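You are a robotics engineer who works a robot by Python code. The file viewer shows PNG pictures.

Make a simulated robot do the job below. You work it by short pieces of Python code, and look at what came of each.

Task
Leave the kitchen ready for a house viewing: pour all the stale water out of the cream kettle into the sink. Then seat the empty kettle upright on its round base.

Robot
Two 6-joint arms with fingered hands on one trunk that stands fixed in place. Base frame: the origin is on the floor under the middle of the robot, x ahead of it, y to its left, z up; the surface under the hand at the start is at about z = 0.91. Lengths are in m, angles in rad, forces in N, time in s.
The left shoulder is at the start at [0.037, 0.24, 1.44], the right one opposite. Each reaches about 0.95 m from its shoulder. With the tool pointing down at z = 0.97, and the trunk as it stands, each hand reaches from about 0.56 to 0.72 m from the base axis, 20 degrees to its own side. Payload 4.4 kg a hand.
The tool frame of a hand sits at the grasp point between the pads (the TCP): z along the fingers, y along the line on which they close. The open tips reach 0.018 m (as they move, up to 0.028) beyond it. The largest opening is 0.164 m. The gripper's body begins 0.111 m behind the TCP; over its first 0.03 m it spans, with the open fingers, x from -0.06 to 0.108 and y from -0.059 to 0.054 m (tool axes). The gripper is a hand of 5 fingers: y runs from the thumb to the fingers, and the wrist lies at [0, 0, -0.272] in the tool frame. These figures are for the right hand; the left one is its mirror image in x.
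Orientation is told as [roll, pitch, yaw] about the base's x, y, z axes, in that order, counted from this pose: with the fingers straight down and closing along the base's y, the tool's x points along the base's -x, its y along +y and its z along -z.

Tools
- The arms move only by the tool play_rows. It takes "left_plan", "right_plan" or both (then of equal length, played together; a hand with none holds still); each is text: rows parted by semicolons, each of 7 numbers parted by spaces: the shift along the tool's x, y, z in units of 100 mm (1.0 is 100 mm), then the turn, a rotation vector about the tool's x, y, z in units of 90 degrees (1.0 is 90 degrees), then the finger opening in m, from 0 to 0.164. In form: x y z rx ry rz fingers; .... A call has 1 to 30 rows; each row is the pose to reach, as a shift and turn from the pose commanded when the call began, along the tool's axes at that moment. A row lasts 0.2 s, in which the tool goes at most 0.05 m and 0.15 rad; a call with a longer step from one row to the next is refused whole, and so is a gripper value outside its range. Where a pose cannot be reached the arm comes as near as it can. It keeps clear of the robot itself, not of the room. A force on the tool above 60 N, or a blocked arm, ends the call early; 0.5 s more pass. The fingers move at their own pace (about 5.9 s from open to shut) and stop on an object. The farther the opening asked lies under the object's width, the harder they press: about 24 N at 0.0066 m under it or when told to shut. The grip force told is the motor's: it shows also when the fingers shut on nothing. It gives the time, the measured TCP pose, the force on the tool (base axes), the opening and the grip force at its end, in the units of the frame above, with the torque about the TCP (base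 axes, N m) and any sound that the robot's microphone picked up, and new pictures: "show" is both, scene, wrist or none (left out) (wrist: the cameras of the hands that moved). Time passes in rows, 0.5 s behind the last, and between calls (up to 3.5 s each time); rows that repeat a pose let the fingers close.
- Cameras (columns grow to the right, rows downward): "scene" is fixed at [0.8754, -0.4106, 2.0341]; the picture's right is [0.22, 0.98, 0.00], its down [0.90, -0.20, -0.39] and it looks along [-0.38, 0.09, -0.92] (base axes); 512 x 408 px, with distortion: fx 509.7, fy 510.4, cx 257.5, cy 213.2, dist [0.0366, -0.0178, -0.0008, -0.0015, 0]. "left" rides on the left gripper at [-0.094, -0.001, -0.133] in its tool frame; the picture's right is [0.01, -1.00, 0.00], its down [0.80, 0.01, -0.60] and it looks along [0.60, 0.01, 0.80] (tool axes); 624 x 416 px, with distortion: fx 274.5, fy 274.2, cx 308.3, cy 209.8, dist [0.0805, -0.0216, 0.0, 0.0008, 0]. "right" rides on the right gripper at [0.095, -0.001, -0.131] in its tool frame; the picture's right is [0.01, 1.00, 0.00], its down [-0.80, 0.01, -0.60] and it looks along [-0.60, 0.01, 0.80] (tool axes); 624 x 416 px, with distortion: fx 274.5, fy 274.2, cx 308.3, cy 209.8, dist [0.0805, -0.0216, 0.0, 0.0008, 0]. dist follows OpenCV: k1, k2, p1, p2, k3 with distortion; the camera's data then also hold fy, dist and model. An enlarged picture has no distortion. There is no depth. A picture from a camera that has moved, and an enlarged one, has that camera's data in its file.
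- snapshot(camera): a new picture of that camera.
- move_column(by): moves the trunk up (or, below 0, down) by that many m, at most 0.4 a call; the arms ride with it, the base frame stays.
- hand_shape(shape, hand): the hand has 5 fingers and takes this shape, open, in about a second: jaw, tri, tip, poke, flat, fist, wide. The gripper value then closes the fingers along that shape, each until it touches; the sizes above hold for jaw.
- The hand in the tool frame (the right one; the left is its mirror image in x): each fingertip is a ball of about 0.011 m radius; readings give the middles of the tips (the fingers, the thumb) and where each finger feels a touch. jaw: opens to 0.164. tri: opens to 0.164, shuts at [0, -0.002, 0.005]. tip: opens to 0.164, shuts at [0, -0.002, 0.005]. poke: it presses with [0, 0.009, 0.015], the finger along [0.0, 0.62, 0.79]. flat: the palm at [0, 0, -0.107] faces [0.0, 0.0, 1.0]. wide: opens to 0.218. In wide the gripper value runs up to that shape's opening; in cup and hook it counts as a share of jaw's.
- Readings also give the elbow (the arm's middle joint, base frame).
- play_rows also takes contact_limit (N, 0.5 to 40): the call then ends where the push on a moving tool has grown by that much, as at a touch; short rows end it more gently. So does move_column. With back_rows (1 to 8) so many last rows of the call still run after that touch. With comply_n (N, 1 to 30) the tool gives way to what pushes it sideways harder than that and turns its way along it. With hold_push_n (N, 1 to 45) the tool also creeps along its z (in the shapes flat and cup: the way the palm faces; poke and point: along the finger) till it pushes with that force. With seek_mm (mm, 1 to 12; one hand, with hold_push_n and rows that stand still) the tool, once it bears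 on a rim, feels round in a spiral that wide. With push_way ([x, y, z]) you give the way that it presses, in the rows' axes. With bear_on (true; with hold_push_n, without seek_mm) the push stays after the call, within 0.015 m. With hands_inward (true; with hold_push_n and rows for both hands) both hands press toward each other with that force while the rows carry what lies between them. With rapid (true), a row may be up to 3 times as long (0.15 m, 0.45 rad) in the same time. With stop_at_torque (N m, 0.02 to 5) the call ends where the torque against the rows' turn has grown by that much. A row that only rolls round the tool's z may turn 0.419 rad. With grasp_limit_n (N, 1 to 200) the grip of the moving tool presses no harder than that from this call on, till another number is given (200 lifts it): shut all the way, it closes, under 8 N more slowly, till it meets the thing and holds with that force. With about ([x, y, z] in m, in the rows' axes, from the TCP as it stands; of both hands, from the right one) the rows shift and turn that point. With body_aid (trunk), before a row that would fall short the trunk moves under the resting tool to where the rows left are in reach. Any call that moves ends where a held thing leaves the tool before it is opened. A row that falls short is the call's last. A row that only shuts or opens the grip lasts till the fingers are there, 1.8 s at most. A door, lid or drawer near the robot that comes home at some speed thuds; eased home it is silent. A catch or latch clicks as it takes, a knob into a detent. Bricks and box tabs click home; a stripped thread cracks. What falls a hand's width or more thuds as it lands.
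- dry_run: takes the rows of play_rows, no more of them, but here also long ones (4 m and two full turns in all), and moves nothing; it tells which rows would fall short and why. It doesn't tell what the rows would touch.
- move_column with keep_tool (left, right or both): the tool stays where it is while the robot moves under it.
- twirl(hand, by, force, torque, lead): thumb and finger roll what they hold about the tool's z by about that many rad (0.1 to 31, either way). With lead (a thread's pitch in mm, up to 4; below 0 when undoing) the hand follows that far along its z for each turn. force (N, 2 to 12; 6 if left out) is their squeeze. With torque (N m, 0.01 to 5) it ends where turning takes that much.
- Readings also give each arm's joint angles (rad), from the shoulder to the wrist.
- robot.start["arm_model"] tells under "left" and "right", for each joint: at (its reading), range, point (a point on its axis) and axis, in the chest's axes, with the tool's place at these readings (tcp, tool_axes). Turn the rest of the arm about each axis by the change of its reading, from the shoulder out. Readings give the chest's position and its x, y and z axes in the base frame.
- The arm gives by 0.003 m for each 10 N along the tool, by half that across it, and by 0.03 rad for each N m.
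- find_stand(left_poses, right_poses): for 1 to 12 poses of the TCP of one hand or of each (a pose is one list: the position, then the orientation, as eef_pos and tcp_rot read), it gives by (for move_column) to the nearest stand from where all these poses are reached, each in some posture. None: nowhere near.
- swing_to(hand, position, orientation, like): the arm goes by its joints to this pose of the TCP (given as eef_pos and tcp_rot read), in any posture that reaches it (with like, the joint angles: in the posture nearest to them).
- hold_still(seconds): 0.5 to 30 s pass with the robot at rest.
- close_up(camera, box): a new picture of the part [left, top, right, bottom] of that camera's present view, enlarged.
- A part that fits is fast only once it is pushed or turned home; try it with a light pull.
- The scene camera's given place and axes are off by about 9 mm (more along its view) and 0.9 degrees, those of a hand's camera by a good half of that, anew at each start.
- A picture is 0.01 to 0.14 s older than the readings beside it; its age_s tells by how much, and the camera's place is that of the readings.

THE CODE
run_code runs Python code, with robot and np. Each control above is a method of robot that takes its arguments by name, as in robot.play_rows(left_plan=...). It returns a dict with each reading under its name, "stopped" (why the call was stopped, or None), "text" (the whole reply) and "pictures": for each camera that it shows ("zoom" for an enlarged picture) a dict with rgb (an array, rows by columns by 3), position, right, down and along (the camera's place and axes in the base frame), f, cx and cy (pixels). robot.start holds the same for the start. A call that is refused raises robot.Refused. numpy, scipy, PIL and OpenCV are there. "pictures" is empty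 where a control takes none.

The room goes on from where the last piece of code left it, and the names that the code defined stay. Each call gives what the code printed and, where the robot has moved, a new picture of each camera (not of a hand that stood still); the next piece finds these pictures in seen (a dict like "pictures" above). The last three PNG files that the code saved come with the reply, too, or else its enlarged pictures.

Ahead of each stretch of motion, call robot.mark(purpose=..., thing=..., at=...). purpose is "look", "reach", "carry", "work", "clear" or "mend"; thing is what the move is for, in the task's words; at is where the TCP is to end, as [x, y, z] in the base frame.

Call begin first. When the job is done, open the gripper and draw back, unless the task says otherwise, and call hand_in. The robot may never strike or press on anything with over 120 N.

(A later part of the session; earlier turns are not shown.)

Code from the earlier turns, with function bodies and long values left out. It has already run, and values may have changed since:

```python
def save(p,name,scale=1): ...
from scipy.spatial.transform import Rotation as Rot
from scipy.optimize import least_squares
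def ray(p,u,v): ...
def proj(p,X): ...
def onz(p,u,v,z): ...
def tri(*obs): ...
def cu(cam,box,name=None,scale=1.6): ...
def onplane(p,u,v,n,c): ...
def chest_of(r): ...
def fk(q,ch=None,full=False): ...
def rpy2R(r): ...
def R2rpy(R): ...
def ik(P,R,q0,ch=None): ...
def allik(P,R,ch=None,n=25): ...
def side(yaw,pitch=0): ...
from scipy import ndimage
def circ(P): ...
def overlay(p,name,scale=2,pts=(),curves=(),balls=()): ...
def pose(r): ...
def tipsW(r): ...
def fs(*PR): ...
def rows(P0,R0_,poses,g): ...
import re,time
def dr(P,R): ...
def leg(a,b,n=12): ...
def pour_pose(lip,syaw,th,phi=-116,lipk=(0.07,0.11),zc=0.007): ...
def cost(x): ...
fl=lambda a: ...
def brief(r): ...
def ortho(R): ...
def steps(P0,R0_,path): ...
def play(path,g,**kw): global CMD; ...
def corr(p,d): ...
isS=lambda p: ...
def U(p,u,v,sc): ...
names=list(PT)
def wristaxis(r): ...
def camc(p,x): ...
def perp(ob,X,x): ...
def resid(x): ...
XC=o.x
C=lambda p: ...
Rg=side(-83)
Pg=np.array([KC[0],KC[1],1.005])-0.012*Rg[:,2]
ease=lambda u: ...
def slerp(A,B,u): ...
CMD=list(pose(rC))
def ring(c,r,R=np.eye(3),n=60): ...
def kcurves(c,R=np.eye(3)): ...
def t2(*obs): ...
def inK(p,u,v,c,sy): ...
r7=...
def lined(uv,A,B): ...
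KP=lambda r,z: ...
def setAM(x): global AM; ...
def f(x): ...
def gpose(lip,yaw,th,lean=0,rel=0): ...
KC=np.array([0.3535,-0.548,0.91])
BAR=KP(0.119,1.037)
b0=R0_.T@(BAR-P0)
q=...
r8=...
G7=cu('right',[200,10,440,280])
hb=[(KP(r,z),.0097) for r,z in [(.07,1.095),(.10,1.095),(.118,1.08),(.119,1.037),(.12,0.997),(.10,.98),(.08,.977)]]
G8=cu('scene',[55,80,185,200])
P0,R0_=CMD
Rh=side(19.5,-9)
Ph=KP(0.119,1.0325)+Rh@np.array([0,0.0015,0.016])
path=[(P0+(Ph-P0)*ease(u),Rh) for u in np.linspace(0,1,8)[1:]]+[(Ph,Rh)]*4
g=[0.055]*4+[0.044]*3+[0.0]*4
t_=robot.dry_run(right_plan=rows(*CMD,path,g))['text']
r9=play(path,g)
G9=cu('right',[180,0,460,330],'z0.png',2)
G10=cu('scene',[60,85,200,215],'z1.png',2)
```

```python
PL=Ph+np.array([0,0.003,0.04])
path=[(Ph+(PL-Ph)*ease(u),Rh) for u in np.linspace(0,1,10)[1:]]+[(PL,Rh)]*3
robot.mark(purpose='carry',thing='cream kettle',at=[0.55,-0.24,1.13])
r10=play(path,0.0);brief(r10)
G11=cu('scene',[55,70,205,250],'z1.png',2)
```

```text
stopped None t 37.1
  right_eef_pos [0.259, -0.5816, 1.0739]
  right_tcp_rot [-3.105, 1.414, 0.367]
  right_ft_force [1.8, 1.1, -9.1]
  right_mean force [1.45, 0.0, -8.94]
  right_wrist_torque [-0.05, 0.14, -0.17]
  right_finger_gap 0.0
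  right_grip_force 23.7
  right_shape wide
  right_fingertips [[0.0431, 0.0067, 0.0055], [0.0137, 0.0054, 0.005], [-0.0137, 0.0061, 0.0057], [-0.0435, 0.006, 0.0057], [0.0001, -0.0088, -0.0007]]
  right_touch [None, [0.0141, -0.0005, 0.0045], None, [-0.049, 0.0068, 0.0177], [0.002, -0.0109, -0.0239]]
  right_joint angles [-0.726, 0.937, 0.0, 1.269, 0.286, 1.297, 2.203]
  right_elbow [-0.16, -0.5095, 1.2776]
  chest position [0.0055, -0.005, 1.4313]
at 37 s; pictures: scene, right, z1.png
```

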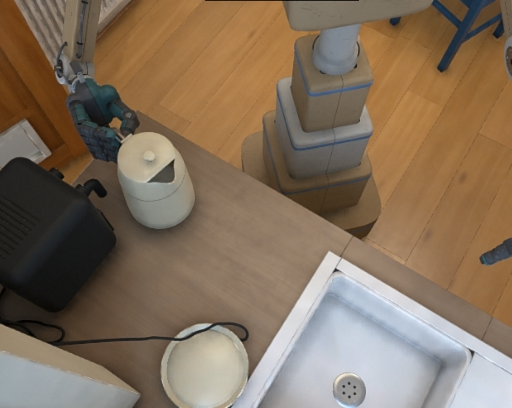

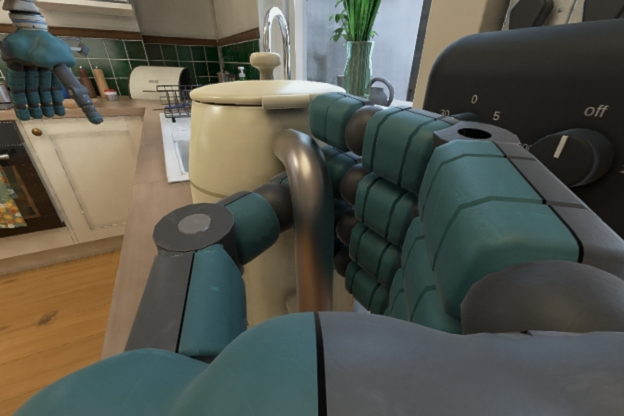

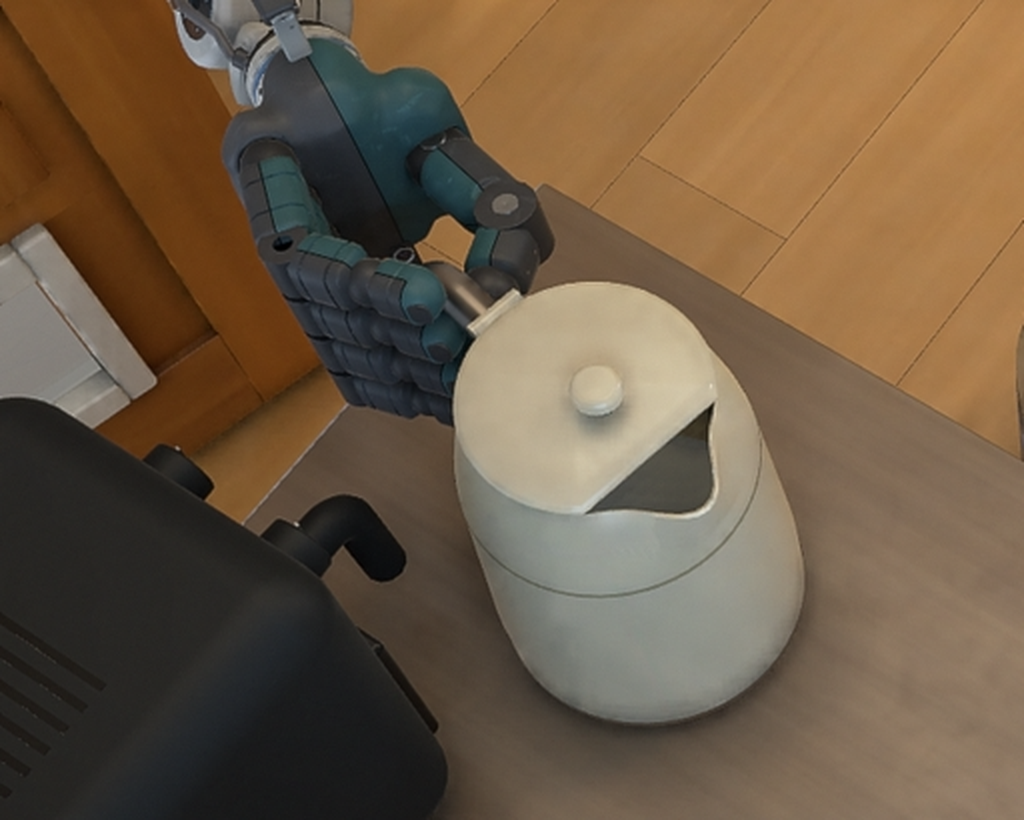

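```python
G12=cu('right',[160,30,400,330],'z0.png',2)
# kettle model points (kettle frame: x to spout, z up from bottom)
K0=np.array([0.340,-0.5095,0.91]);Rk0=Rot.from_euler('z',27.3,degrees=True).as_matrix()
MP={n:Rk0.T@(XC[13+3*i:16+3*i]-K0) for i,n in enumerate(names) if n in('knob','lidL','lidR','h1','h2')};MP['spout']=np.array([0.079,0,0.205]);print(MP)
RINGS={'lid':(0.2125,.058),'seam':(0.15,.0724),'bot':(0.01,.0796)}
def fitk(pts,rings,x0):
    def f(x):
        R=Rot.from_euler('ZYX',x[3:]).as_matrix();r=[]
        for n,(p,u,v) in pts:
            o,d=ray(C(p),u,v);r+=list(np.cross(x[:3]+R@MP[n]-o,d))
        for n,(p,u,v) in rings:
            h,rad=RINGS[n];c=x[:3]+R[:,2]*h;o,d=ray(C(p),u,v);r.append(np.linalg.norm(np.cross(ring(c,rad,R,1500)-o,d),axis=1).min()*np.sign(np.linalg.norm(o+d*((c-o)@R[:,2])/(d@R[:,2])-c)-rad))
        return np.array(r)*1000
    o=least_squares(f,x0,loss='soft_l1',diff_step=None);x=o.x
    print('kettle',x[:3],'yaw,pitch,roll',np.degrees(x[3:]).round(1),'rms',np.sqrt(np.mean(o.fun**2)).round(2));return x[:3],Rot.from_euler('ZYX',x[3:]).as_matrix()
pts=[('knob',U(G11,596,391,2)),('lidL',U(G11,580,514,2)),('lidR',U(G11,716,398,2)),('h1',U(G11,472,330,2)),('h2',U(G11,518,295,2)),('knob',U(seen['right'],265,59,1))]
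rg=[('seam',U(G11,u,v,2)) for u,v in [(480,545),(530,585),(595,596),(670,582),(730,538),(760,470)]]+[('bot',U(G11,u,v,2)) for u,v in [(545,680),(600,717),(660,724),(730,704),(785,650),(804,585)]]+[('lid',U(G11,u,v,2)) for u,v in [(454,400),(475,462),(525,502),(600,282),(670,305),(705,350)]]
Kp,KR=fitk(pts,rg,np.r_[0.34,-0.52,0.91,np.radians([36,0,0])])
```

```text
{'knob': array([ 0.0127, -0.0001,  0.2321]), 'lidL': array([ 0.0424, -0.0401,  0.2098]), 'lidR': array([0.0429, 0.04  , 0.2097]), 'h1': array([-0.0609, -0.0142,  0.2109]), 'h2': array([-0.0615,  0.0134,  0.2103]), 'spout': array([0.079, 0.   , 0.205])}
kettle [ 0.3271 -0.5214  0.911 ] yaw,pitch,roll [33.8  0.3 -0.4] rms 0.68
at 37 s; pictures: z0.png
```

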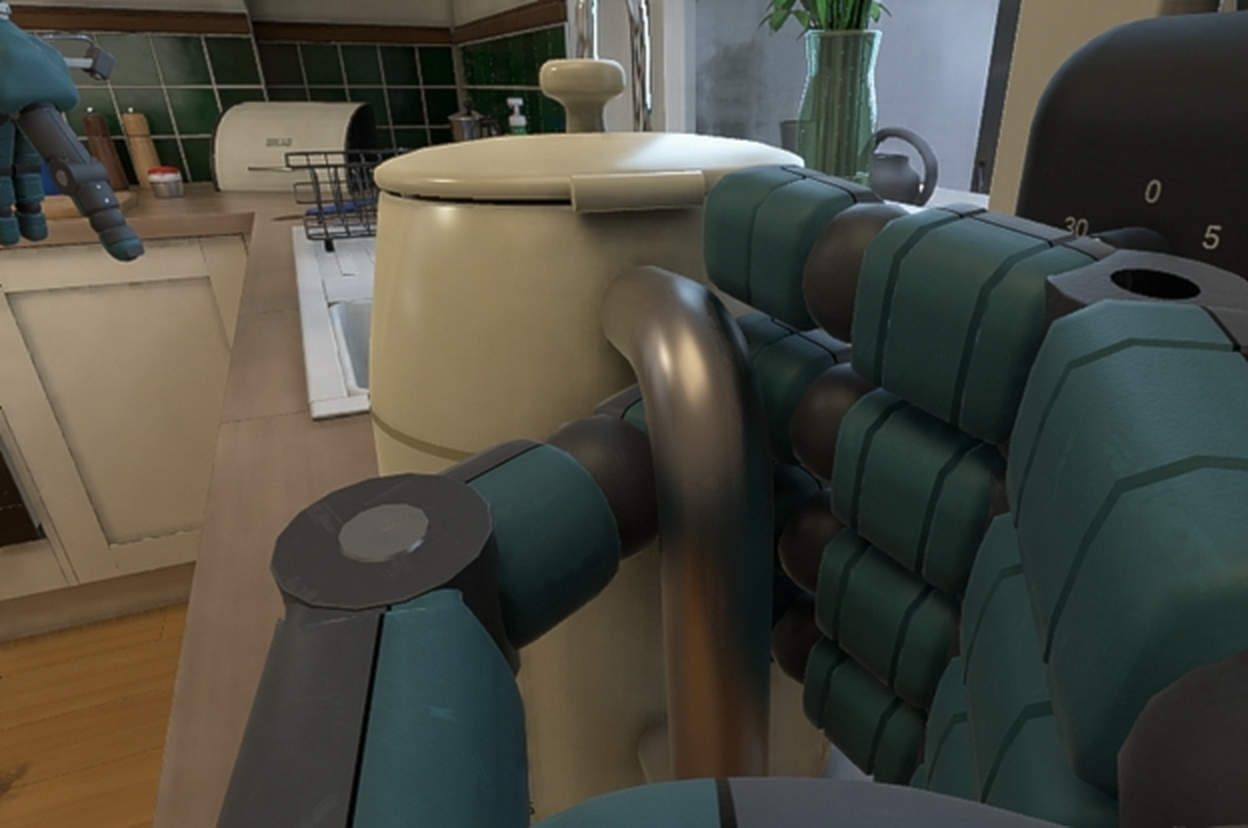

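```python
K10=(Kp,KR)
pts=[('knob',U(G10,546,527,2)),('lidL',U(G10,492,693,2)),('lidR',U(G10,722,560,2)),('h1',U(G10,415,411,2)),('h2',U(G10,490,367,2)),('h1',U(G9,662,60,2)),('h2',U(G9,538,62,2))]
rg=[('seam',U(G10,u,v,2)) for u,v in [(410,762),(470,797),(545,809),(640,795),(720,750),(775,680),(793,600)]]+[('lid',U(G10,u,v,2)) for u,v in [(357,540),(380,625),(435,677),(545,369),(650,400),(710,475)]]+[('seam',U(G9,u,v,2)) for u,v in [(400,320),(470,333),(545,337)]]
K9=fitk(pts,rg,np.r_[0.35,-0.54,0.91,np.radians([24,0,0])])
for r,K in((r9,K9),(r10,K10)):
    P,R=pose(r);toK=lambda t:K[1].T@(P+R@np.array(t)-K[0])+[0,0,0.91]
    for t,c in zip(r['right_fingertips'],r['right_touch']): print(toK(t),None if c is None else toK(c))
    print('bar in tool',[R.T@(K[0]+K[1]@[-0.119,0,h]-P) for h in (0.165,0.125,0.085)])
```

```text
kettle [ 0.3507 -0.5462  0.9097] yaw,pitch,roll [21.8 -0.4 -0.2] rms 1.03
[-0.0994 -0.009   1.0783] [-0.1074 -0.0058  1.0814]
[-0.0946 -0.0086  1.0508] None
[-0.09   -0.0085  1.0223] None
[-0.0864 -0.0083  0.9934] [-0.0805 -0.0068  0.9873]
[-0.0959  0.0105  1.0358] [-0.1104  0.0078  1.0355]
bar in tool [array([ 0.0421, -0.0003, -0.0149]), array([ 0.0026,  0.0005, -0.0209]), array([-0.037 ,  0.0012, -0.0269])]
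[-0.0941 -0.0201  1.1157] None
[-0.0897 -0.0195  1.0866] [-0.0887 -0.0137  1.087 ]
[-0.0849 -0.0211  1.0597] None
[-0.0802 -0.0218  1.0303] [-0.0681 -0.0258  1.0267]
[-0.0893 -0.0047  1.0725] [-0.1112  0.0033  1.0707]
bar in tool [array([ 0.0073, -0.0058, -0.0298]), array([-0.0321, -0.0052, -0.0362]), array([-0.0716, -0.0047, -0.0425])]
at 37 s; pictures: none, as the robot has not moved
```

```python
import os; print(os.cpu_count())
F32=np.float32
HPL=np.array([(0.06,1.0955),(0.10,1.097),(0.1185,1.082),(0.1205,0.996),(0.103,0.979),(0.072,0.975)])
HP3=np.stack([-HPL[:,0],0*HPL[:,0],HPL[:,1]-0.91],1)
PZ=np.array([0,0.01,0.15,0.17,0.19,0.205,0.215]);PR=np.array([0.076,0.0796,0.0724,0.0685,0.0635,0.059,0.055]);PS=np.gradient(PR,PZ);PS[:2]=-0.05;PS[2]=-0.1
def cr(a,b): return np.stack([a[...,1]*b[...,2]-a[...,2]*b[...,1],a[...,2]*b[...,0]-a[...,0]*b[...,2],a[...,0]*b[...,1]-a[...,1]*b[...,0]],-1)
dot=lambda a,b:np.einsum('...i,...i->...',a,b)
def digits(y):
    out=[]
    for yy,my,mz,tz,l1,l2 in((y,0.0376,-0.111,0.006,0.062,0.070),(y+0.0032,0.034,-0.109,0.002,0.062,0.0685)):
        dy=yy-my;dz=tz-mz;d=np.sqrt(dy*dy+dz*dz);a=np.arctan2(dy,dz)+np.arccos(np.clip((d*d+l1*l1-l2*l2)/(2*d*l1),-1,0.985))
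        out.append((my+l1*np.sin(a),mz+l1*np.cos(a),yy,tz+0*yy))
    A=np.zeros((len(y),5,3));B=A.copy();xs=[.043,.0143,-.0143,-.043,0];A[:,:,0]=xs;B[:,:,0]=xs
    for sl,o,sg in((slice(0,4),out[0],1),(slice(4,5),out[1],-1)):
        A[:,sl,1]=sg*o[0][:,None];A[:,sl,2]=o[1][:,None];B[:,sl,1]=sg*o[2][:,None];B[:,sl,2]=o[3][:,None]
    return A,B
BR=np.array([[.072*np.cos(t),.072*np.sin(t),0] for t in np.arange(12)*np.pi/6])
def rexp(w):
    return Rot.from_rotvec(w).as_matrix()
def sim(kp,kR,y0,hand,T,mu,muc,massf,dt=0.002,Fg=24.,logs=(),ymin=0.004,creep=0.0,floor=lambda t:0.91):
    N=len(kp);kp=kp.copy();kR=kR.copy();y=y0.copy();v=np.zeros((N,3));w=np.zeros((N,3));nh=len(HP3)-1;nc=5*nh+10+12;S=np.zeros((N,nc,3));rad=np.array([.011]*4+[.0135])
    MU=np.concatenate([np.repeat(mu[:,None],nc-12,1),np.repeat(muc[:,None],12,1)],1);K=np.r_[np.full(nc-12,6000.),np.full(12,3000.)];out=[];prev=None
    a2=HP3[:-1];d2=HP3[1:]-HP3[:-1];e=dot(d2,d2);logs=[int(round(t/dt)) for t in logs];di=np.r_[np.repeat(np.arange(5),nh),np.arange(5),np.arange(5)]
    for it in range(int(round(T/dt))+1):
        t=it*dt;P,R=hand(t);m,com=massf(t,kR)
        A,B=digits(y);A2,B2=digits(y+1e-4);RT=R.transpose(0,2,1)
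        Aw=P[:,None]+A@RT;Bw=P[:,None]+B@RT
        vA,vB=((Aw-prev[0])/dt,(Bw-prev[1])/dt) if prev else (0*Aw,0*Bw);prev=(Aw,Bw)
        a1=(Aw-kp[:,None])@kR;d1=(Bw-Aw)@kR;vA=vA@kR;vB=vB@kR;M=RT@kR;JA=(A2-A)@M*1e4;JB=(B2-B)@M*1e4
        r=a1[:,:,None]-a2;aa=dot(d1,d1)[:,:,None];f=dot(r,d2);c=dot(r,d1[:,:,None]);b=d1@d2.T
        s1=np.clip((b*f-c*e)/(aa*e-b*b+1e-12),0,1);s2=np.clip((b*s1+f)/e,0,1);s1=np.clip((b*s2-c)/aa,0,1)
        c2=a2+s2[...,None]*d2;dd=c2-(a1[:,:,None]+s1[...,None]*d1[:,:,None]);dist=np.sqrt(dot(dd,dd))+1e-9;n1=dd/dist[...,None];p1=rad[:,None]+.0103-dist;x1=c2-n1*.0103
        sb=np.clip(-(a1[...,0]*d1[...,0]+a1[...,1]*d1[...,1])/(d1[...,0]**2+d1[...,1]**2+1e-9),0,1);q=a1+sb[...,None]*d1;rr=np.hypot(q[...,0],q[...,1]);sl=np.interp(q[...,2],PZ,PS);nn=np.sqrt(1+sl*sl)
        n2=-np.stack([q[...,0]/rr,q[...,1]/rr,-sl],-1)/nn[...,None];gap=(rr-np.interp(q[...,2],PZ,PR))/nn;p2=np.where((q[...,2]<.22)&(q[...,2]>0),rad-gap,-1);x2=q+n2*gap[...,None]
        up=kR[:,2];p3=floor(t)-(kp[:,2:3]+up@BR.T)
        n=np.concatenate([n1.reshape(N,-1,3),n2,n2,np.repeat(up[:,None],12,1)],1);pen=np.concatenate([p1.reshape(N,-1),p2,0*p2-1,p3],1);x=np.concatenate([x1.reshape(N,-1,3),x2,x2,np.repeat(BR[None],N,0)],1)
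        ss=np.concatenate([s1.reshape(N,-1),sb,sb],1)
        I,J=np.nonzero(pen>0);ni=n[I,J];xi=x[I,J]-com[I];h=J<nc-12;Jh=np.minimum(J,nc-13);sv=ss[I,Jh][:,None];D=di[Jh]
        vh=(vA[I,D]*(1-sv)+vB[I,D]*sv)*h[:,None];vk=np.einsum('ni,nij->nj',v,kR)
        vr=vk[I]+cr(w[I],xi)-vh;vn=dot(vr,ni);vt=vr-vn[:,None]*ni;k=K[J];cd=k*.002
        fn=np.maximum(k*pen[I,J]-cd*vn,0);st=S[I,J];st=(st-dot(st,ni)[:,None]*ni)*(1-creep*dt)+vt*dt;ft=-k[:,None]*st-cd[:,None]*vt
        lim=MU[I,J]*fn;ft*=np.minimum(1,lim/(np.sqrt(dot(ft,ft))+1e-9))[:,None];st*=np.minimum(1,lim/(k*np.sqrt(dot(st,st))+1e-9))[:,None];S[:]=0;S[I,J]=st
        Fc=fn[:,None]*ni+ft;Tc=cr(xi,Fc);bs=lambda a:np.stack([np.bincount(I,a[:,j],N) for j in range(3)],1);F=bs(Fc);Tq=bs(Tc)
        load=0.5*np.bincount(I,-dot(Fc,JA[I,D]*(1-sv)+JB[I,D]*sv)*h,N)+4200*np.maximum(0,0.0197-(2*y+.0032))
        y=np.maximum(y+dt*np.clip((load-Fg)*.004,-.025,.05),ymin)
        if it in logs: out.append(dict(p=kp.copy(),R=kR.copy(),y=y.copy(),F=-np.einsum('nij,nj->ni',kR,bs(Fc*h[:,None])),tips=a1+d1,fd=np.bincount(I*5+D,fn*h,N*5).reshape(N,5)))
        v=(v+dt*(np.einsum('nij,nj->ni',kR,F)/m[:,None]+[0,0,-9.81]))*(1-3*dt);w=(w+dt*Tq/(m[:,None]*0.0045))*(1-6*dt)
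        cw=kp+np.einsum('nij,nj->ni',kR,com)+v*dt;kR=kR@rexp(w*dt);kp=cw-np.einsum('nij,nj->ni',kR,com)
    return out
def mconst(m): 
    com=np.tile([-0.006,0,0.07],(len(m),1));return lambda t,R:(m,com)
import itertools
grid=np.array(list(itertools.product([.3,.4,.5,.6,.8,1.0],[.25,.5],[1.5,2.0,2.6])));N=len(grid);rep=lambda a:np.repeat(np.array(a)[None],N,0)
eul=lambda R:np.degrees(Rot.from_matrix(R).as_euler('ZYX'))
t0=time.time()
oA=sim(rep(K0),rep(Rk0),np.full(N,.09),lambda t:(rep(Pg+[0,0,0.055*ease((t-.6)/1.2)]),rep(Rg)),2.2,grid[:,0],grid[:,1],mconst(grid[:,2]),logs=(0.6,2.2),ymin=0.061)
oB=sim(rep(KC),rep(Rot.from_euler('z',19.5,degrees=True).as_matrix()),np.full(N,.028),lambda t:(rep(Ph+[0,0,0.04*ease((t-1.2)/1.8)]),rep(Rh)),3.4,grid[:,0],grid[:,1],mconst(grid[:,2]),logs=(1.2,3.4))
print(time.time()-t0)
for i in range(N): print(grid[i],'|A',(oA[1]['p'][i]-K0).round(3),'|B',oB[0]['y'][i].round(4),eul(oB[0]['R'][i])[0].round(0),oB[0]['F'][i].round(1),'|',oB[1]['p'][i].round(3),eul(oB[1]['R'][i]).round(0),oB[1]['F'][i].round(1))
```

```text
2
1.61185622215271
[0.3  0.25 1.5 ] |A [ 0.01  -0.049 -0.   ] |B 0.0066 25.0 [ 1.9 -1.  -2.4] | [ 0.326 -0.525  0.911] [34.  1. -1.] [ 1.5 -0.  -8.5]
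[0.3  0.25 2.  ] |A [ 0.01  -0.048 -0.001] |B 0.007 22.0 [ 2.8 -1.7 -4.2] | [ 0.33  -0.53   0.911] [32.  1. -1.] [  2.1   0.  -10.7]
[0.3  0.25 2.6 ] |A [ 0.007 -0.014 -0.   ] |B 0.0074 19.0 [ 3.4 -2.4 -5.6] | [ 0.332 -0.535  0.912] [30.  2. -2.] [  2.6  -0.1 -14.6]
[0.3 0.5 1.5] |A [ 0.025 -0.022  0.014] |B 0.0071 21.0 [ 3.9 -1.8 -3.6] | [ 0.338 -0.543  0.915] [31.  2. -5.] [-0.4 -4.3 -3.5]
[0.3 0.5 2. ] |A [ 0.008 -0.004  0.004] |B 0.0075 19.0 [ 5.1 -0.6 -5.5] | [ 0.34  -0.547  0.915] [29.  2. -5.] [-1.2 -5.9 -3.8]
[0.3 0.5 2.6] |A [ 0.004 -0.001  0.   ] |B 0.0076 19.0 [ 6.9  0.8 -7.3] | [ 0.341 -0.551  0.914] [27.  2. -5.] [-0.7 -6.2 -7.3]
[0.4  0.25 1.5 ] |A [ 0.01  -0.049 -0.   ] |B 0.0068 24.0 [ 1.8 -1.  -2.6] | [ 0.326 -0.537  0.918] [38.  5. -6.] [ 0.3 -2.3 -5.4]
[0.4  0.25 2.  ] |A [ 0.01  -0.045 -0.001] |B 0.0073 21.0 [ 2.8 -1.8 -4.5] | [ 0.329 -0.541  0.918] [36.  5. -6.] [ 0.8 -2.5 -7.4]
[0.4  0.25 2.6 ] |A [ 0.008 -0.009  0.002] |B 0.0076 19.0 [ 3.4 -2.1 -5.6] | [ 0.332 -0.545  0.917] [33.  5. -6.] [ 1.3 -2.8 -9.7]
[0.4 0.5 1.5] |A [ 0.012 -0.001  0.012] |B 0.0075 20.0 [ 4.4 -1.3 -3.9] | [ 0.32  -0.543  0.925] [41. 10. -8.] [  1.9  -0.1 -10.7]
[0.4 0.5 2. ] |A [ 0.009 -0.002  0.007] |B 0.0076 19.0 [ 5.5  0.5 -5.5] | [ 0.325 -0.549  0.925] [37. 10. -9.] [  2.8  -0.1 -13.9]
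[0.4 0.5 2.6] |A [ 0.006 -0.002  0.002] |B 0.0078 19.0 [ 7.9  2.8 -7.6] | [ 0.335 -0.554  0.922] [32.  7. -9.] [  3.1  -0.3 -13.6]
[0.5  0.25 1.5 ] |A [0.006 0.009 0.049] |B 0.0074 22.0 [ 2.3 -1.2 -2.7] | [ 0.312 -0.537  0.925] [46. 12. -7.] [ 1.2 -0.1 -9.6]
[0.5  0.25 2.  ] |A [0.011 0.    0.01 ] |B 0.0077 20.0 [ 2.9 -1.4 -4.2] | [ 0.316 -0.541  0.925] [43. 12. -8.] [  1.6  -0.2 -12.8]
[0.5  0.25 2.6 ] |A [ 0.009 -0.004  0.004] |B 0.0078 19.0 [ 4.2 -0.1 -5.6] | [ 0.32  -0.546  0.925] [40. 11. -8.] [  2.2  -0.3 -16.2]
[0.5 0.5 1.5] |A [0.006 0.009 0.049] |B 0.0082 20.0 [ 5.   0.8 -4.2] | [ 0.316 -0.543  0.927] [42. 12. -8.] [  1.4  -0.2 -11.8]
[0.5 0.5 2. ] |A [0.009 0.002 0.01 ] |B 0.0096 20.0 [ 5.9  3.1 -6. ] | [ 0.322 -0.55   0.927] [37. 12. -9.] [  1.8  -0.3 -15.7]
[0.5 0.5 2.6] |A [ 0.007 -0.001  0.005] |B 0.0098 19.0 [ 6.4  3.1 -6.5] | [ 0.326 -0.555  0.927] [34. 12. -9.] [  2.7  -0.3 -19.9]
[0.6  0.25 1.5 ] |A [0.005 0.021 0.049] |B 0.0098 20.0 [ 3.  -0.  -2.1] | [ 0.312 -0.539  0.926] [45. 12. -7.] [  0.9  -0.1 -10.7]
[0.6  0.25 2.  ] |A [0.007 0.011 0.047] |B 0.0103 20.0 [ 3.4  1.7 -3.4] | [ 0.317 -0.544  0.926] [41. 12. -8.] [  1.1  -0.3 -14.6]
[0.6  0.25 2.6 ] |A [0.009 0.001 0.008] |B 0.0104 20.0 [ 3.9  2.1 -4. ] | [ 0.321 -0.549  0.926] [38. 12. -9.] [  1.6  -0.3 -18.6]
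[0.6 0.5 1.5] |A [0.005 0.02  0.049] |B 0.0103 20.0 [ 3.4  2.2 -3.1] | [ 0.317 -0.543  0.927] [42. 12. -8.] [  1.   -0.2 -12.5]
[0.6 0.5 2. ] |A [0.007 0.011 0.047] |B 0.0104 20.0 [ 3.6  2.2 -3.6] | [ 0.322 -0.55   0.927] [37. 12. -9.] [  1.4  -0.3 -16.6]
[0.6 0.5 2.6] |A [0.008 0.002 0.008] |B 0.0104 20.0 [ 3.9  2.1 -4. ] | [ 0.326 -0.556  0.927] [34. 12. -9.] [  2.1  -0.2 -21. ]
[0.8  0.25 1.5 ] |A [-0.003  0.053  0.002] |B 0.0111 20.0 [1.3 0.6 0.3] | [ 0.313 -0.54   0.927] [44. 12. -7.] [  0.5  -0.1 -12.3]
[0.8  0.25 2.  ] |A [0.002 0.052 0.057] |B 0.0111 20.0 [ 0.3  0.7 -0. ] | [ 0.319 -0.545  0.927] [40. 12. -8.] [  0.6  -0.1 -16.6]
[0.8  0.25 2.6 ] |A [0.006 0.016 0.047] |B 0.0112 20.0 [ 0.2  0.6 -0.3] | [ 0.322 -0.55   0.927] [37. 12. -9.] [  1.   -0.2 -21. ]
[0.8 0.5 1.5] |A [-0.003  0.03   0.001] |B 0.0111 20.0 [0.3 0.8 0.5] | [ 0.316 -0.542  0.927] [42. 12. -8.] [  0.6  -0.1 -13.4]
[0.8 0.5 2. ] |A [0.002 0.051 0.056] |B 0.0111 20.0 [-0.1  0.9  0.1] | [ 0.321 -0.548  0.927] [38. 12. -8.] [  0.8  -0.1 -17.8]
[0.8 0.5 2.6] |A [0.006 0.015 0.047] |B 0.0112 20.0 [ 0.2  0.6 -0.3] | [ 0.325 -0.554  0.927] [35. 12. -9.] [  1.4  -0.1 -22.5]
[1.   0.25 1.5 ] |A [0.002 0.009 0.053] |B 0.0112 20.0 [1.1 0.5 0.5] | [ 0.313 -0.539  0.927] [45. 12. -7.] [  0.2  -0.  -13.5]
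[1.   0.25 2.  ] |A [ 0.015  0.058 -0.   ] |B 0.0112 20.0 [0.2 0.7 0. ] | [ 0.318 -0.544  0.927] [41. 12. -8.] [  0.3  -0.1 -18.1]
[1.   0.25 2.6 ] |A [0.012 0.091 0.049] |B 0.0112 20.0 [-0.   0.5 -0.2] | [ 0.321 -0.549  0.927] [38. 12. -9.] [  0.6  -0.1 -22.8]
[1.  0.5 1.5] |A [0.002 0.01  0.053] |B 0.0112 20.0 [-0.   0.7  0.8] | [ 0.315 -0.54   0.927] [44. 12. -8.] [  0.3  -0.  -14.1]
[1.  0.5 2. ] |A [ 0.013  0.03  -0.001] |B 0.0112 20.0 [-0.4  0.9  0.3] | [ 0.319 -0.546  0.928] [40. 12. -8.] [  0.3  -0.  -18.8]
[1.  0.5 2.6] |A [0.007 0.092 0.051] |B 0.0112 20.0 [-0.1  0.5 -0.2] | [ 0.323 -0.551  0.928] [36. 12. -9.] [  0.9  -0.1 -23.6]
at 37 s; pictures: none, as the robot has not moved
```

```python
grid=np.array(list(itertools.product([.15,.22,.3,.35,1.0],[.2,.3,.4],[1.55])));N=len(grid)
for crp in (0,30,100):
    oA=sim(rep(K0),rep(Rk0),np.full(N,.09),lambda t:(rep(Pg+[0,0,0.055*ease((t-.6)/1.2)]),rep(Rg)),2.2,grid[:,0],grid[:,1],mconst(grid[:,2]),logs=(0.6,2.2),ymin=0.064,creep=crp)
    oB=sim(rep(KC),rep(Rot.from_euler('z',19.5,degrees=True).as_matrix()),np.full(N,.028),lambda t:(rep(Ph+[0,0,0.04*ease((t-1.2)/1.8)]),rep(Rh)),3.4,grid[:,0],grid[:,1],mconst(grid[:,2]),logs=(1.2,3.4),creep=crp)
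    for i in range(N):
        if crp==0 or grid[i,0]>.9: print(crp,grid[i],'|A',(oA[0]['p'][i]-K0).round(3),(oA[1]['p'][i]-K0).round(3),'|B',oB[0]['y'][i].round(4),eul(oB[0]['R'][i])[0].round(0),oB[0]['F'][i].round(1),'|',oB[1]['p'][i].round(3),eul(oB[1]['R'][i]).round(0),oB[1]['F'][i].round(1))
# random grasp search
rng=np.random.default_rng(1);N=1500
G=np.c_[rng.uniform(-50,65,N),rng.uniform(-25,20,N),rng.uniform(-25,25,N),rng.uniform(1.0,1.08,N),rng.uniform(0.01,0.034,N),rng.uniform(-.012,.012,N)]
def grel(G):
    R=np.array([side(a,b)@Rot.from_euler('z',c,degrees=True).as_matrix() for a,b,c in G[:,:3]])
    return np.c_[np.full(len(G),-.1195),np.zeros(len(G)),G[:,3]]+R[:,:,2]*G[:,4:5]+R[:,:,1]*G[:,5:6],R
GP,GR=grel(G);t0=time.time()
o=sim(rep([0,0,.91]),rep(np.eye(3)),np.full(N,.035),lambda t:(GP+[0,0,0.16*ease((t-1.5)/2.5)],GR),5,np.full(N,.28),np.full(N,.25),mconst(np.full(N,1.6)),logs=(1.5,5))
print(time.time()-t0)
E=eul(o[1]['R']);tilt=np.degrees(np.arccos(o[1]['R'][:,2,2]));ok=(o[1]['F'][:,2]<-14)&(tilt<35);print(ok.sum())
for i in np.nonzero(ok)[0][np.argsort(G[ok,0])][::max(1,ok.sum()//45)]: print(G[i,:3].round(0),G[i,3:].round(3),'E',E[i].round(0),'tip y',o[1]['tips'][i][:,1].round(3),'idx z',(o[1]['tips'][i][0,2]+.91).round(3),o[1]['fd'][i].round(0),o[1]['y'][i].round(4))
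```

```text
72 21.0 [ 3.5 -2.  -3.6] | [ 0.333 -0.542  0.918] [35.  4. -7.] [ 0.5 -2.9 -4.7]
0 [1.   0.2  1.55] |A [ 0.002  0.    -0.   ] [0.002 0.011 0.053] |B 0.0112 20.0 [1.4 0.4 0.5] | [ 0.313 -0.539  0.927] [45. 12. -7.] [  0.2  -0.  -13.7]
0 [1.   0.3  1.55] |A [ 0.002  0.    -0.   ] [0.002 0.011 0.053] |B 0.0112 20.0 [0.7 0.5 0.6] | [ 0.314 -0.54   0.927] [44. 12. -8.] [  0.2  -0.  -14.2]
0 [1.   0.4  1.55] |A [ 0.002  0.    -0.   ] [0.002 0.012 0.053] |B 0.0112 20.0 [0.2 0.6 0.8] | [ 0.315 -0.541  0.927] [44. 12. -8.] [  0.2  -0.  -14.4]
30 [1.   0.2  1.55] |A [ 0.003 -0.002 -0.   ] [ 0.022 -0.016  0.015] |B 0.0063 26.0 [ 1.9 -1.2 -4.2] | [ 0.313 -0.528  0.917] [43.  6. -4.] [-0.1 -1.6 -4.9]
30 [1.   0.3  1.55] |A [ 0.003 -0.001 -0.001] [ 0.02  -0.006  0.017] |B 0.0064 24.0 [ 2.4 -1.5 -3.7] | [ 0.321 -0.533  0.918] [40.  6. -5.] [ 0.3 -1.8 -4.9]
30 [1.   0.4  1.55] |A [ 0.003 -0.001 -0.001] [ 0.019 -0.     0.019] |B 0.0065 23.0 [ 2.7 -1.5 -3.3] | [ 0.325 -0.537  0.918] [39.  5. -6.] [ 0.3 -1.8 -4.8]
100 [1.   0.2  1.55] |A [ 0.004 -0.006 -0.   ] [ 0.009 -0.047 -0.   ] |B 0.0061 28.0 [ 1.6 -1.2 -3.7] | [ 0.32  -0.518  0.91 ] [38.  1. -0.] [ 0.3 -0.3 -7.1]
100 [1.   0.3  1.55] |A [ 0.004 -0.005 -0.   ] [ 0.009 -0.046 -0.   ] |B 0.0062 26.0 [ 1.9 -1.  -4.1] | [ 0.322 -0.521  0.91 ] [36.  1. -0.] [ 0.7 -0.6 -7.6]
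100 [1.   0.4  1.55] |A [ 0.004 -0.005 -0.   ] [ 0.009 -0.046 -0.   ] |B 0.0063 25.0 [ 2.  -1.1 -3.9] | [ 0.324 -0.522  0.91 ] [36.  1. -0.] [ 0.8 -0.8 -7.6]
22.238539457321167
380
[-50.   6.  10.] [1.071 0.011 0.004] E [ 4. 31. 12.] tip y [-0.033 -0.033 -0.032 -0.032 -0.019] idx z 1.104 [ 0.  0.  0. 10. 23.] 0.0061
[-41.  10.  14.] [1.042 0.031 0.008] E [10. 28. 14.] tip y [-0.036 -0.034 -0.032 -0.029 -0.019] idx z 1.104 [ 0.  0.  0. 13. 24.] 0.0062
[-37.   0.  20.] [ 1.079  0.023 -0.005] E [-17.  13.   9.] tip y [-0.022 -0.017 -0.013 -0.008  0.002] idx z 1.111 [ 0.  5.  0. 27. 28.] 0.0068
[-33.   4.  12.] [ 1.046  0.025 -0.003] E [10. 23. 12.] tip y [-0.023 -0.023 -0.022 -0.022 -0.007] idx z 1.109 [ 0.  0.  0. 18. 28.] 0.0065
[-29.  11.  10.] [1.034 0.029 0.012] E [ 7. 26. 10.] tip y [-0.026 -0.023 -0.021 -0.018 -0.007] idx z 1.11 [ 0.  0.  0. 15. 27.] 0.0062
[-26.   6.  24.] [1.08  0.03  0.008] E [-17.  16.  11.] tip y [-0.022 -0.015 -0.008 -0.001  0.005] idx z 1.111 [ 0. 10.  0. 26. 26.] 0.007
[-23.   9.   8.] [1.019 0.023 0.01 ] E [ 8. 25.  8.] tip y [-0.021 -0.019 -0.017 -0.015 -0.002] idx z 1.111 [ 0.  2.  0. 17. 28.] 0.0064
[-20.  -2.  19.] [1.076 0.031 0.009] E [-2. 11.  8.] tip y [-0.022 -0.017 -0.012 -0.006  0.003] idx z 1.111 [ 0.  7.  0. 29. 28.] 0.0068
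[-18.   3.   7.] [ 1.07   0.023 -0.004] E [17. 24.  6.] tip y [-0.021 -0.02  -0.019 -0.018 -0.003] idx z 1.11 [ 0.  5.  2. 15. 28.] 0.0067
[-16.   6.  24.] [1.069 0.017 0.   ] E [-9. 16. 10.] tip y [-0.022 -0.015 -0.007  0.     0.006] idx z 1.11 [ 0. 12.  0. 27. 25.] 0.0071
[-14.  10.  25.] [ 1.068  0.032 -0.009] E [-10.  19.  10.] tip y [-0.022 -0.014 -0.006  0.002  0.007] idx z 1.11 [ 0. 13.  0. 26. 24.] 0.0071
[-12.   1.  16.] [ 1.076  0.011 -0.001] E [-0. 13.  4.] tip y [-0.022 -0.016 -0.009 -0.003  0.004] idx z 1.111 [ 0. 11.  0. 29. 26.] 0.0068
[-10.  -2.  13.] [ 1.038  0.031 -0.003] E [ 9. 13.  2.] tip y [-0.021 -0.017 -0.012 -0.008  0.002] idx z 1.111 [ 0. 10.  0. 28. 28.] 0.0067
[ -7. -13.  18.] [1.076 0.017 0.005] E [4. 8. 2.] tip y [-0.023 -0.016 -0.009 -0.003  0.013] idx z 1.11 [ 0. 25.  1. 28. 32.] 0.0118
[-5.  5.  4.] [1.053 0.011 0.005] E [32. 28.  6.] tip y [-0.021 -0.02  -0.02  -0.019 -0.004] idx z 1.11 [ 0.  4.  2. 12. 27.] 0.0066
[-2. 15.  5.] [ 1.065  0.011 -0.008] E [22. 29.  4.] tip y [-0.021 -0.018 -0.015 -0.011  0.   ] idx z 1.112 [ 0.  6.  0. 13. 23.] 0.0064
[ 1. -2. 12.] [1.047 0.028 0.002] E [17. 13.  1.] tip y [-0.021 -0.016 -0.011 -0.006  0.003] idx z 1.111 [ 0. 12.  0. 31. 27.] 0.0067
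[ 2.  4. 14.] [1.08  0.03  0.005] E [11. 16.  2.] tip y [-0.022 -0.015 -0.009 -0.002  0.005] idx z 1.111 [ 0. 13.  0. 29. 25.] 0.0068
[ 4. 14.  5.] [ 1.021  0.019 -0.005] E [29. 28.  5.] tip y [-0.021 -0.018 -0.015 -0.012 -0.001] idx z 1.112 [ 0.  5.  0. 14. 24.] 0.0063
[ 5.  7. 18.] [1.042 0.031 0.004] E [11. 17.  4.] tip y [-0.022 -0.014 -0.007  0.     0.006] idx z 1.11 [ 0. 14.  0. 29. 24.] 0.007
[ 7. -3. 10.] [ 1.045  0.029 -0.007] E [38. 18.  4.] tip y [-0.02  -0.019 -0.017 -0.015 -0.001] idx z 1.109 [ 0. 12.  3. 21. 29.] 0.0073
[10. -8. 16.] [ 1.074  0.024 -0.   ] E [10.  6. -2.] tip y [-0.021 -0.012 -0.004  0.005  0.009] idx z 1.109 [ 0. 22.  0. 34. 24.] 0.0074
[12.  2. 17.] [1.076 0.02  0.004] E [12. 14.  0.] tip y [-0.02  -0.012 -0.004  0.004  0.008] idx z 1.108 [ 0. 17.  0. 30. 22.] 0.0069
[14. 17. 12.] [1.049 0.027 0.005] E [27. 26.  4.] tip y [-0.021 -0.016 -0.01  -0.005  0.003] idx z 1.112 [ 0. 10.  0. 21. 24.] 0.0066
[17. 12. 15.] [1.057 0.018 0.011] E [25. 22.  3.] tip y [-0.022 -0.015 -0.008 -0.002  0.005] idx z 1.111 [ 0. 13.  0. 26. 24.] 0.0068
[19. 16.  5.] [ 1.036  0.016 -0.005] E [43. 29.  5.] tip y [-0.021 -0.018 -0.014 -0.011  0.   ] idx z 1.113 [ 0.  6.  0. 13. 22.] 0.0064
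[ 24. -17.  19.] [1.071 0.013 0.003] E [  0.  14. -11.] tip y [-0.02  -0.004  0.012  0.028  0.017] idx z 1.099 [ 4. 31.  0. 23. 20.] 0.0071
[26.  1. 10.] [ 1.045  0.03  -0.01 ] E [39. 17. -1.] tip y [-0.02  -0.015 -0.01  -0.005  0.004] idx z 1.109 [ 0. 13.  1. 30. 23.] 0.0067
[30. 12.  2.] [ 1.051  0.013 -0.009] E [61. 31.  5.] tip y [-0.02  -0.019 -0.017 -0.015 -0.001] idx z 1.111 [ 0.  9.  2. 11. 24.] 0.0068
[34. -6.  9.] [ 1.031  0.02  -0.005] E [91. 32. 13.] tip y [-0.018 -0.023 -0.028 -0.033 -0.012] idx z 1.1 [ 0.  0.  2. 11. 24.] 0.0065
[37.  5. -4.] [ 1.055  0.028 -0.01 ] E [10.  0. -4.] tip y [0.008 0.007 0.006 0.005 0.018] idx z 1.111 [39. 57.  9. 12.  3.] 0.0055
[41.  0. 22.] [1.068 0.016 0.003] E [32. 17. -0.] tip y [-0.019 -0.008  0.003  0.014  0.012] idx z 1.106 [ 4. 20.  0. 27. 20.] 0.0069
[45. -2. -4.] [ 1.03   0.027 -0.007] E [17. -2. -2.] tip y [0.007 0.007 0.007 0.007 0.018] idx z 1.08 [45.  0.  2. 41.  6.] 0.0057
[46.  6. -4.] [ 1.065  0.014 -0.011] E [30.  6. -5.] tip y [ 0.001  0.     0.    -0.     0.013] idx z 1.112 [53. 69.  0. 12.  5.] 0.0057
[49. 12. 18.] [ 1.049  0.021 -0.005] E [18. 19.  7.] tip y [0.005 0.006 0.007 0.008 0.019] idx z 1.081 [42.  0.  1. 32.  8.] 0.0064
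[ 50. -22.  12.] [ 1.016  0.025 -0.006] E [-7.  6. 16.] tip y [0.017 0.021 0.025 0.03  0.027] idx z 1.053 [ 7.  0. 48. 72.  7.] 0.0062
[52.  6.  6.] [1.031 0.033 0.01 ] E [17.  8.  1.] tip y [0.011 0.011 0.011 0.011 0.021] idx z 1.081 [41.  0.  2. 32.  5.] 0.0058
[54.  1. 23.] [ 1.044  0.028 -0.005] E [ 6. 20. 10.] tip y [0.015 0.018 0.02  0.023 0.026] idx z 1.082 [42.  0.  0. 29.  7.] 0.0063
[56.  8.  9.] [ 1.059  0.032 -0.004] E [11. 13. -0.] tip y [0.016 0.017 0.017 0.018 0.025] idx z 1.081 [40.  0.  0. 29.  3.] 0.0057
[ 57.   7. -22.] [ 1.074  0.03  -0.011] E [ 9. -5. -6.] tip y [0.034 0.027 0.02  0.013 0.029] idx z 1.134 [ 0. 46. 57. 24.  0.] 0.005
[59. 19. 11.] [1.041 0.031 0.002] E [11. 21. -3.] tip y [0.021 0.02  0.019 0.017 0.026] idx z 1.08 [40.  0.  0. 27.  0.] 0.0055
[ 59. -25.  -3.] [ 1.072  0.03  -0.002] E [10. -8. -1.] tip y [0.    0.008 0.017 0.025 0.021] idx z 1.143 [ 0. 50. 61. 24. 21.] 0.0071
[60.  2.  9.] [1.007 0.027 0.006] E [19. 13.  7.] tip y [0.014 0.013 0.012 0.011 0.022] idx z 1.051 [11.  0. 55. 74. 14.] 0.0068
[ 61. -15.  20.] [ 1.025  0.018 -0.012] E [ 3. 14. 11.] tip y [0.015 0.021 0.027 0.033 0.027] idx z 1.055 [ 7.  0. 52. 72.  6.] 0.0062
[61. -0.  2.] [ 1.045  0.033 -0.011] E [ 8.  5. -0.] tip y [0.022 0.023 0.023 0.024 0.028] idx z 1.081 [44.  0.  0. 34.  0.] 0.0055
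[ 63. -16. -21.] [1.03  0.023 0.007] E [ 29. -15. -12.] tip y [0.006 0.007 0.009 0.01  0.019] idx z 1.079 [50.  0.  0. 62. 11.] 0.0059
[64. -9. 12.] [1.027 0.011 0.006] E [ 39.  23. -16.] tip y [-0.019 -0.005  0.008  0.022  0.017] idx z 1.092 [ 6. 35.  0. 23. 28.] 0.0082
[65.  8.  6.] [1.006 0.022 0.001] E [29. 15.  5.] tip y [0.014 0.012 0.009 0.007 0.021] idx z 1.05 [ 5.  0. 52. 75. 11.] 0.0063
at 37 s; pictures: none, as the robot has not moved
```

```python
# water tables
gx=np.arange(-.078,.079,.004);gz=np.arange(.016,.204,.004);X_,Y_,Z_=np.meshgrid(gx,gx,gz);ins=np.hypot(X_,Y_)<np.interp(Z_,PZ,PR)-.003;WP=np.stack([X_[ins],Y_[ins],Z_[ins]],1);dV=.004**3*1000
AL=np.arange(0,181,3);VS=np.linspace(0.001,1.2,25);WC=np.zeros((len(AL),len(VS),2));VM=np.zeros(len(AL))
for i,a in enumerate(np.radians(AL)):
    up=np.array([-np.sin(a),0,np.cos(a)]);h=WP@up+rng.normal(0,1e-4,len(WP));od=np.argsort(h);cs=np.cumsum(WP[od],0);k=np.maximum((VS/dV).astype(int),1);WC[i]=(cs[k-1]/k[:,None])[:,[0,2]];VM[i]=(h<max(np.array([.077,0,.204])@up,np.array([.067,0,.16])@up)).sum()*dV
print([(a,round(v,2)) for a,v in zip(AL[12:36:2].tolist(),VM[12:36:2].tolist())])
def mwater(me,V0,dt=.002):
    V=V0.copy();ce=np.array([-0.008,0,0.09])
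    def f(t,R):
        up=R[:,2];a=np.degrees(np.arccos(np.clip(up[:,2],-1,1)));V[:]=np.maximum(V-dt*np.clip((V-np.interp(a,AL,VM))*3,0,.4),0)
        c=np.stack([ndimage.map_coordinates(WC[:,:,j],[a/3,V/1.2*24],order=1,mode='nearest') for j in (0,1)],1);u=-up[:,:2]/(np.linalg.norm(up[:,:2],axis=1)[:,None]+1e-6)
        cw=np.c_[u*c[:,:1],c[:,1]];m=me+V;return m,(me[:,None]*ce+V[:,None]*cw)/m[:,None]
    return f
P10,R10=pose(r10);PIV=np.array([0.007,-0.006,-0.03]);A10=P10+R10@PIV;Rz10=Rot.from_euler('z',33.8,degrees=True).as_matrix()
def relR(a): return Rot.from_euler('ZY',a[:,:2],degrees=True).as_matrix()@side(0)@Rot.from_euler('z',a[:,2:3],degrees=True).as_matrix()
a0=np.array([19.5-33.8,-9,0])
def scen(A1,A2,thmax=122):
    def hand(t):
        th=thmax*(ease((t-4)/5)-ease((t-10)/3));u=np.clip((th-30)/50,0,1)
        a=a0+(A1-a0)*ease(t/1.5)+(A2-A1)*u;R=Rz10@Rot.from_euler('y',th,degrees=True).as_matrix()@relR(a)
        return A10+[0,0,0.12*ease((t-1.5)/2)+0.1*ease((t-4)/3)]-R@PIV,R
    return hand
N=800
A1=np.c_[rng.uniform(-14,35,N),rng.uniform(-18,0,N),rng.uniform(10,35,N)];A2=np.c_[rng.uniform(0,60,N),rng.uniform(-5,5,N),A1[:,2]]
t0=time.time();LG=np.arange(0,14.01,.25)
o=sim(rep(K10[0]),rep(K10[1]),np.full(N,.006),scen(A1,A2),14,np.full(N,.28),np.full(N,.25),mwater(np.full(N,.9),np.full(N,.7)),logs=LG);print(time.time()-t0)
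def summ(o):
    UP=np.array([x['R'][:,2] for x in o]);TH=np.degrees(np.arctan2(-UP[...,0],UP[...,2]));LE=np.degrees(np.arcsin(UP[...,1]));FD=np.array([x['fd'] for x in o]);Y=np.array([x['y'] for x in o]);return TH,LE,FD,Y
TH,LE,FD,Y=summ(o);held=o[-1]['F'][:,2]<-7
ok=held&(TH[16]<20)&(TH[40]>103)&(TH[-1]<25)&(np.abs(LE).max(0)<20);print(held.sum(),ok.sum())
for i in np.nonzero(ok)[0][np.argsort(A2[ok,0])][::max(1,ok.sum()//40)]: print(A1[i].round(0),A2[i,0].round(0),'th',TH[[16,26,30,40,46,-1],i].round(0),'lean',LE[[16,26,30,40,46,-1],i].round(0),'F',FD[:,i].max(0).round(0),'y',Y[:,i].max().round(3),'idx z',[round(float(o[k]['tips'][i][0,2]+.91),3) for k in (16,40,-1)],o[40]['tips'][i][[0,3],1].round(3))
```

```text
[(36, 2.21), (42, 2.0), (48, 1.74), (54, 1.4), (60, 1.05), (66, 0.73), (72, 0.45), (78, 0.24), (84, 0.12), (90, 0.02), (96, 0.0), (102, 0.0)]
42.33511257171631
800 0
at 37 s; pictures: none, as the robot has not moved
```

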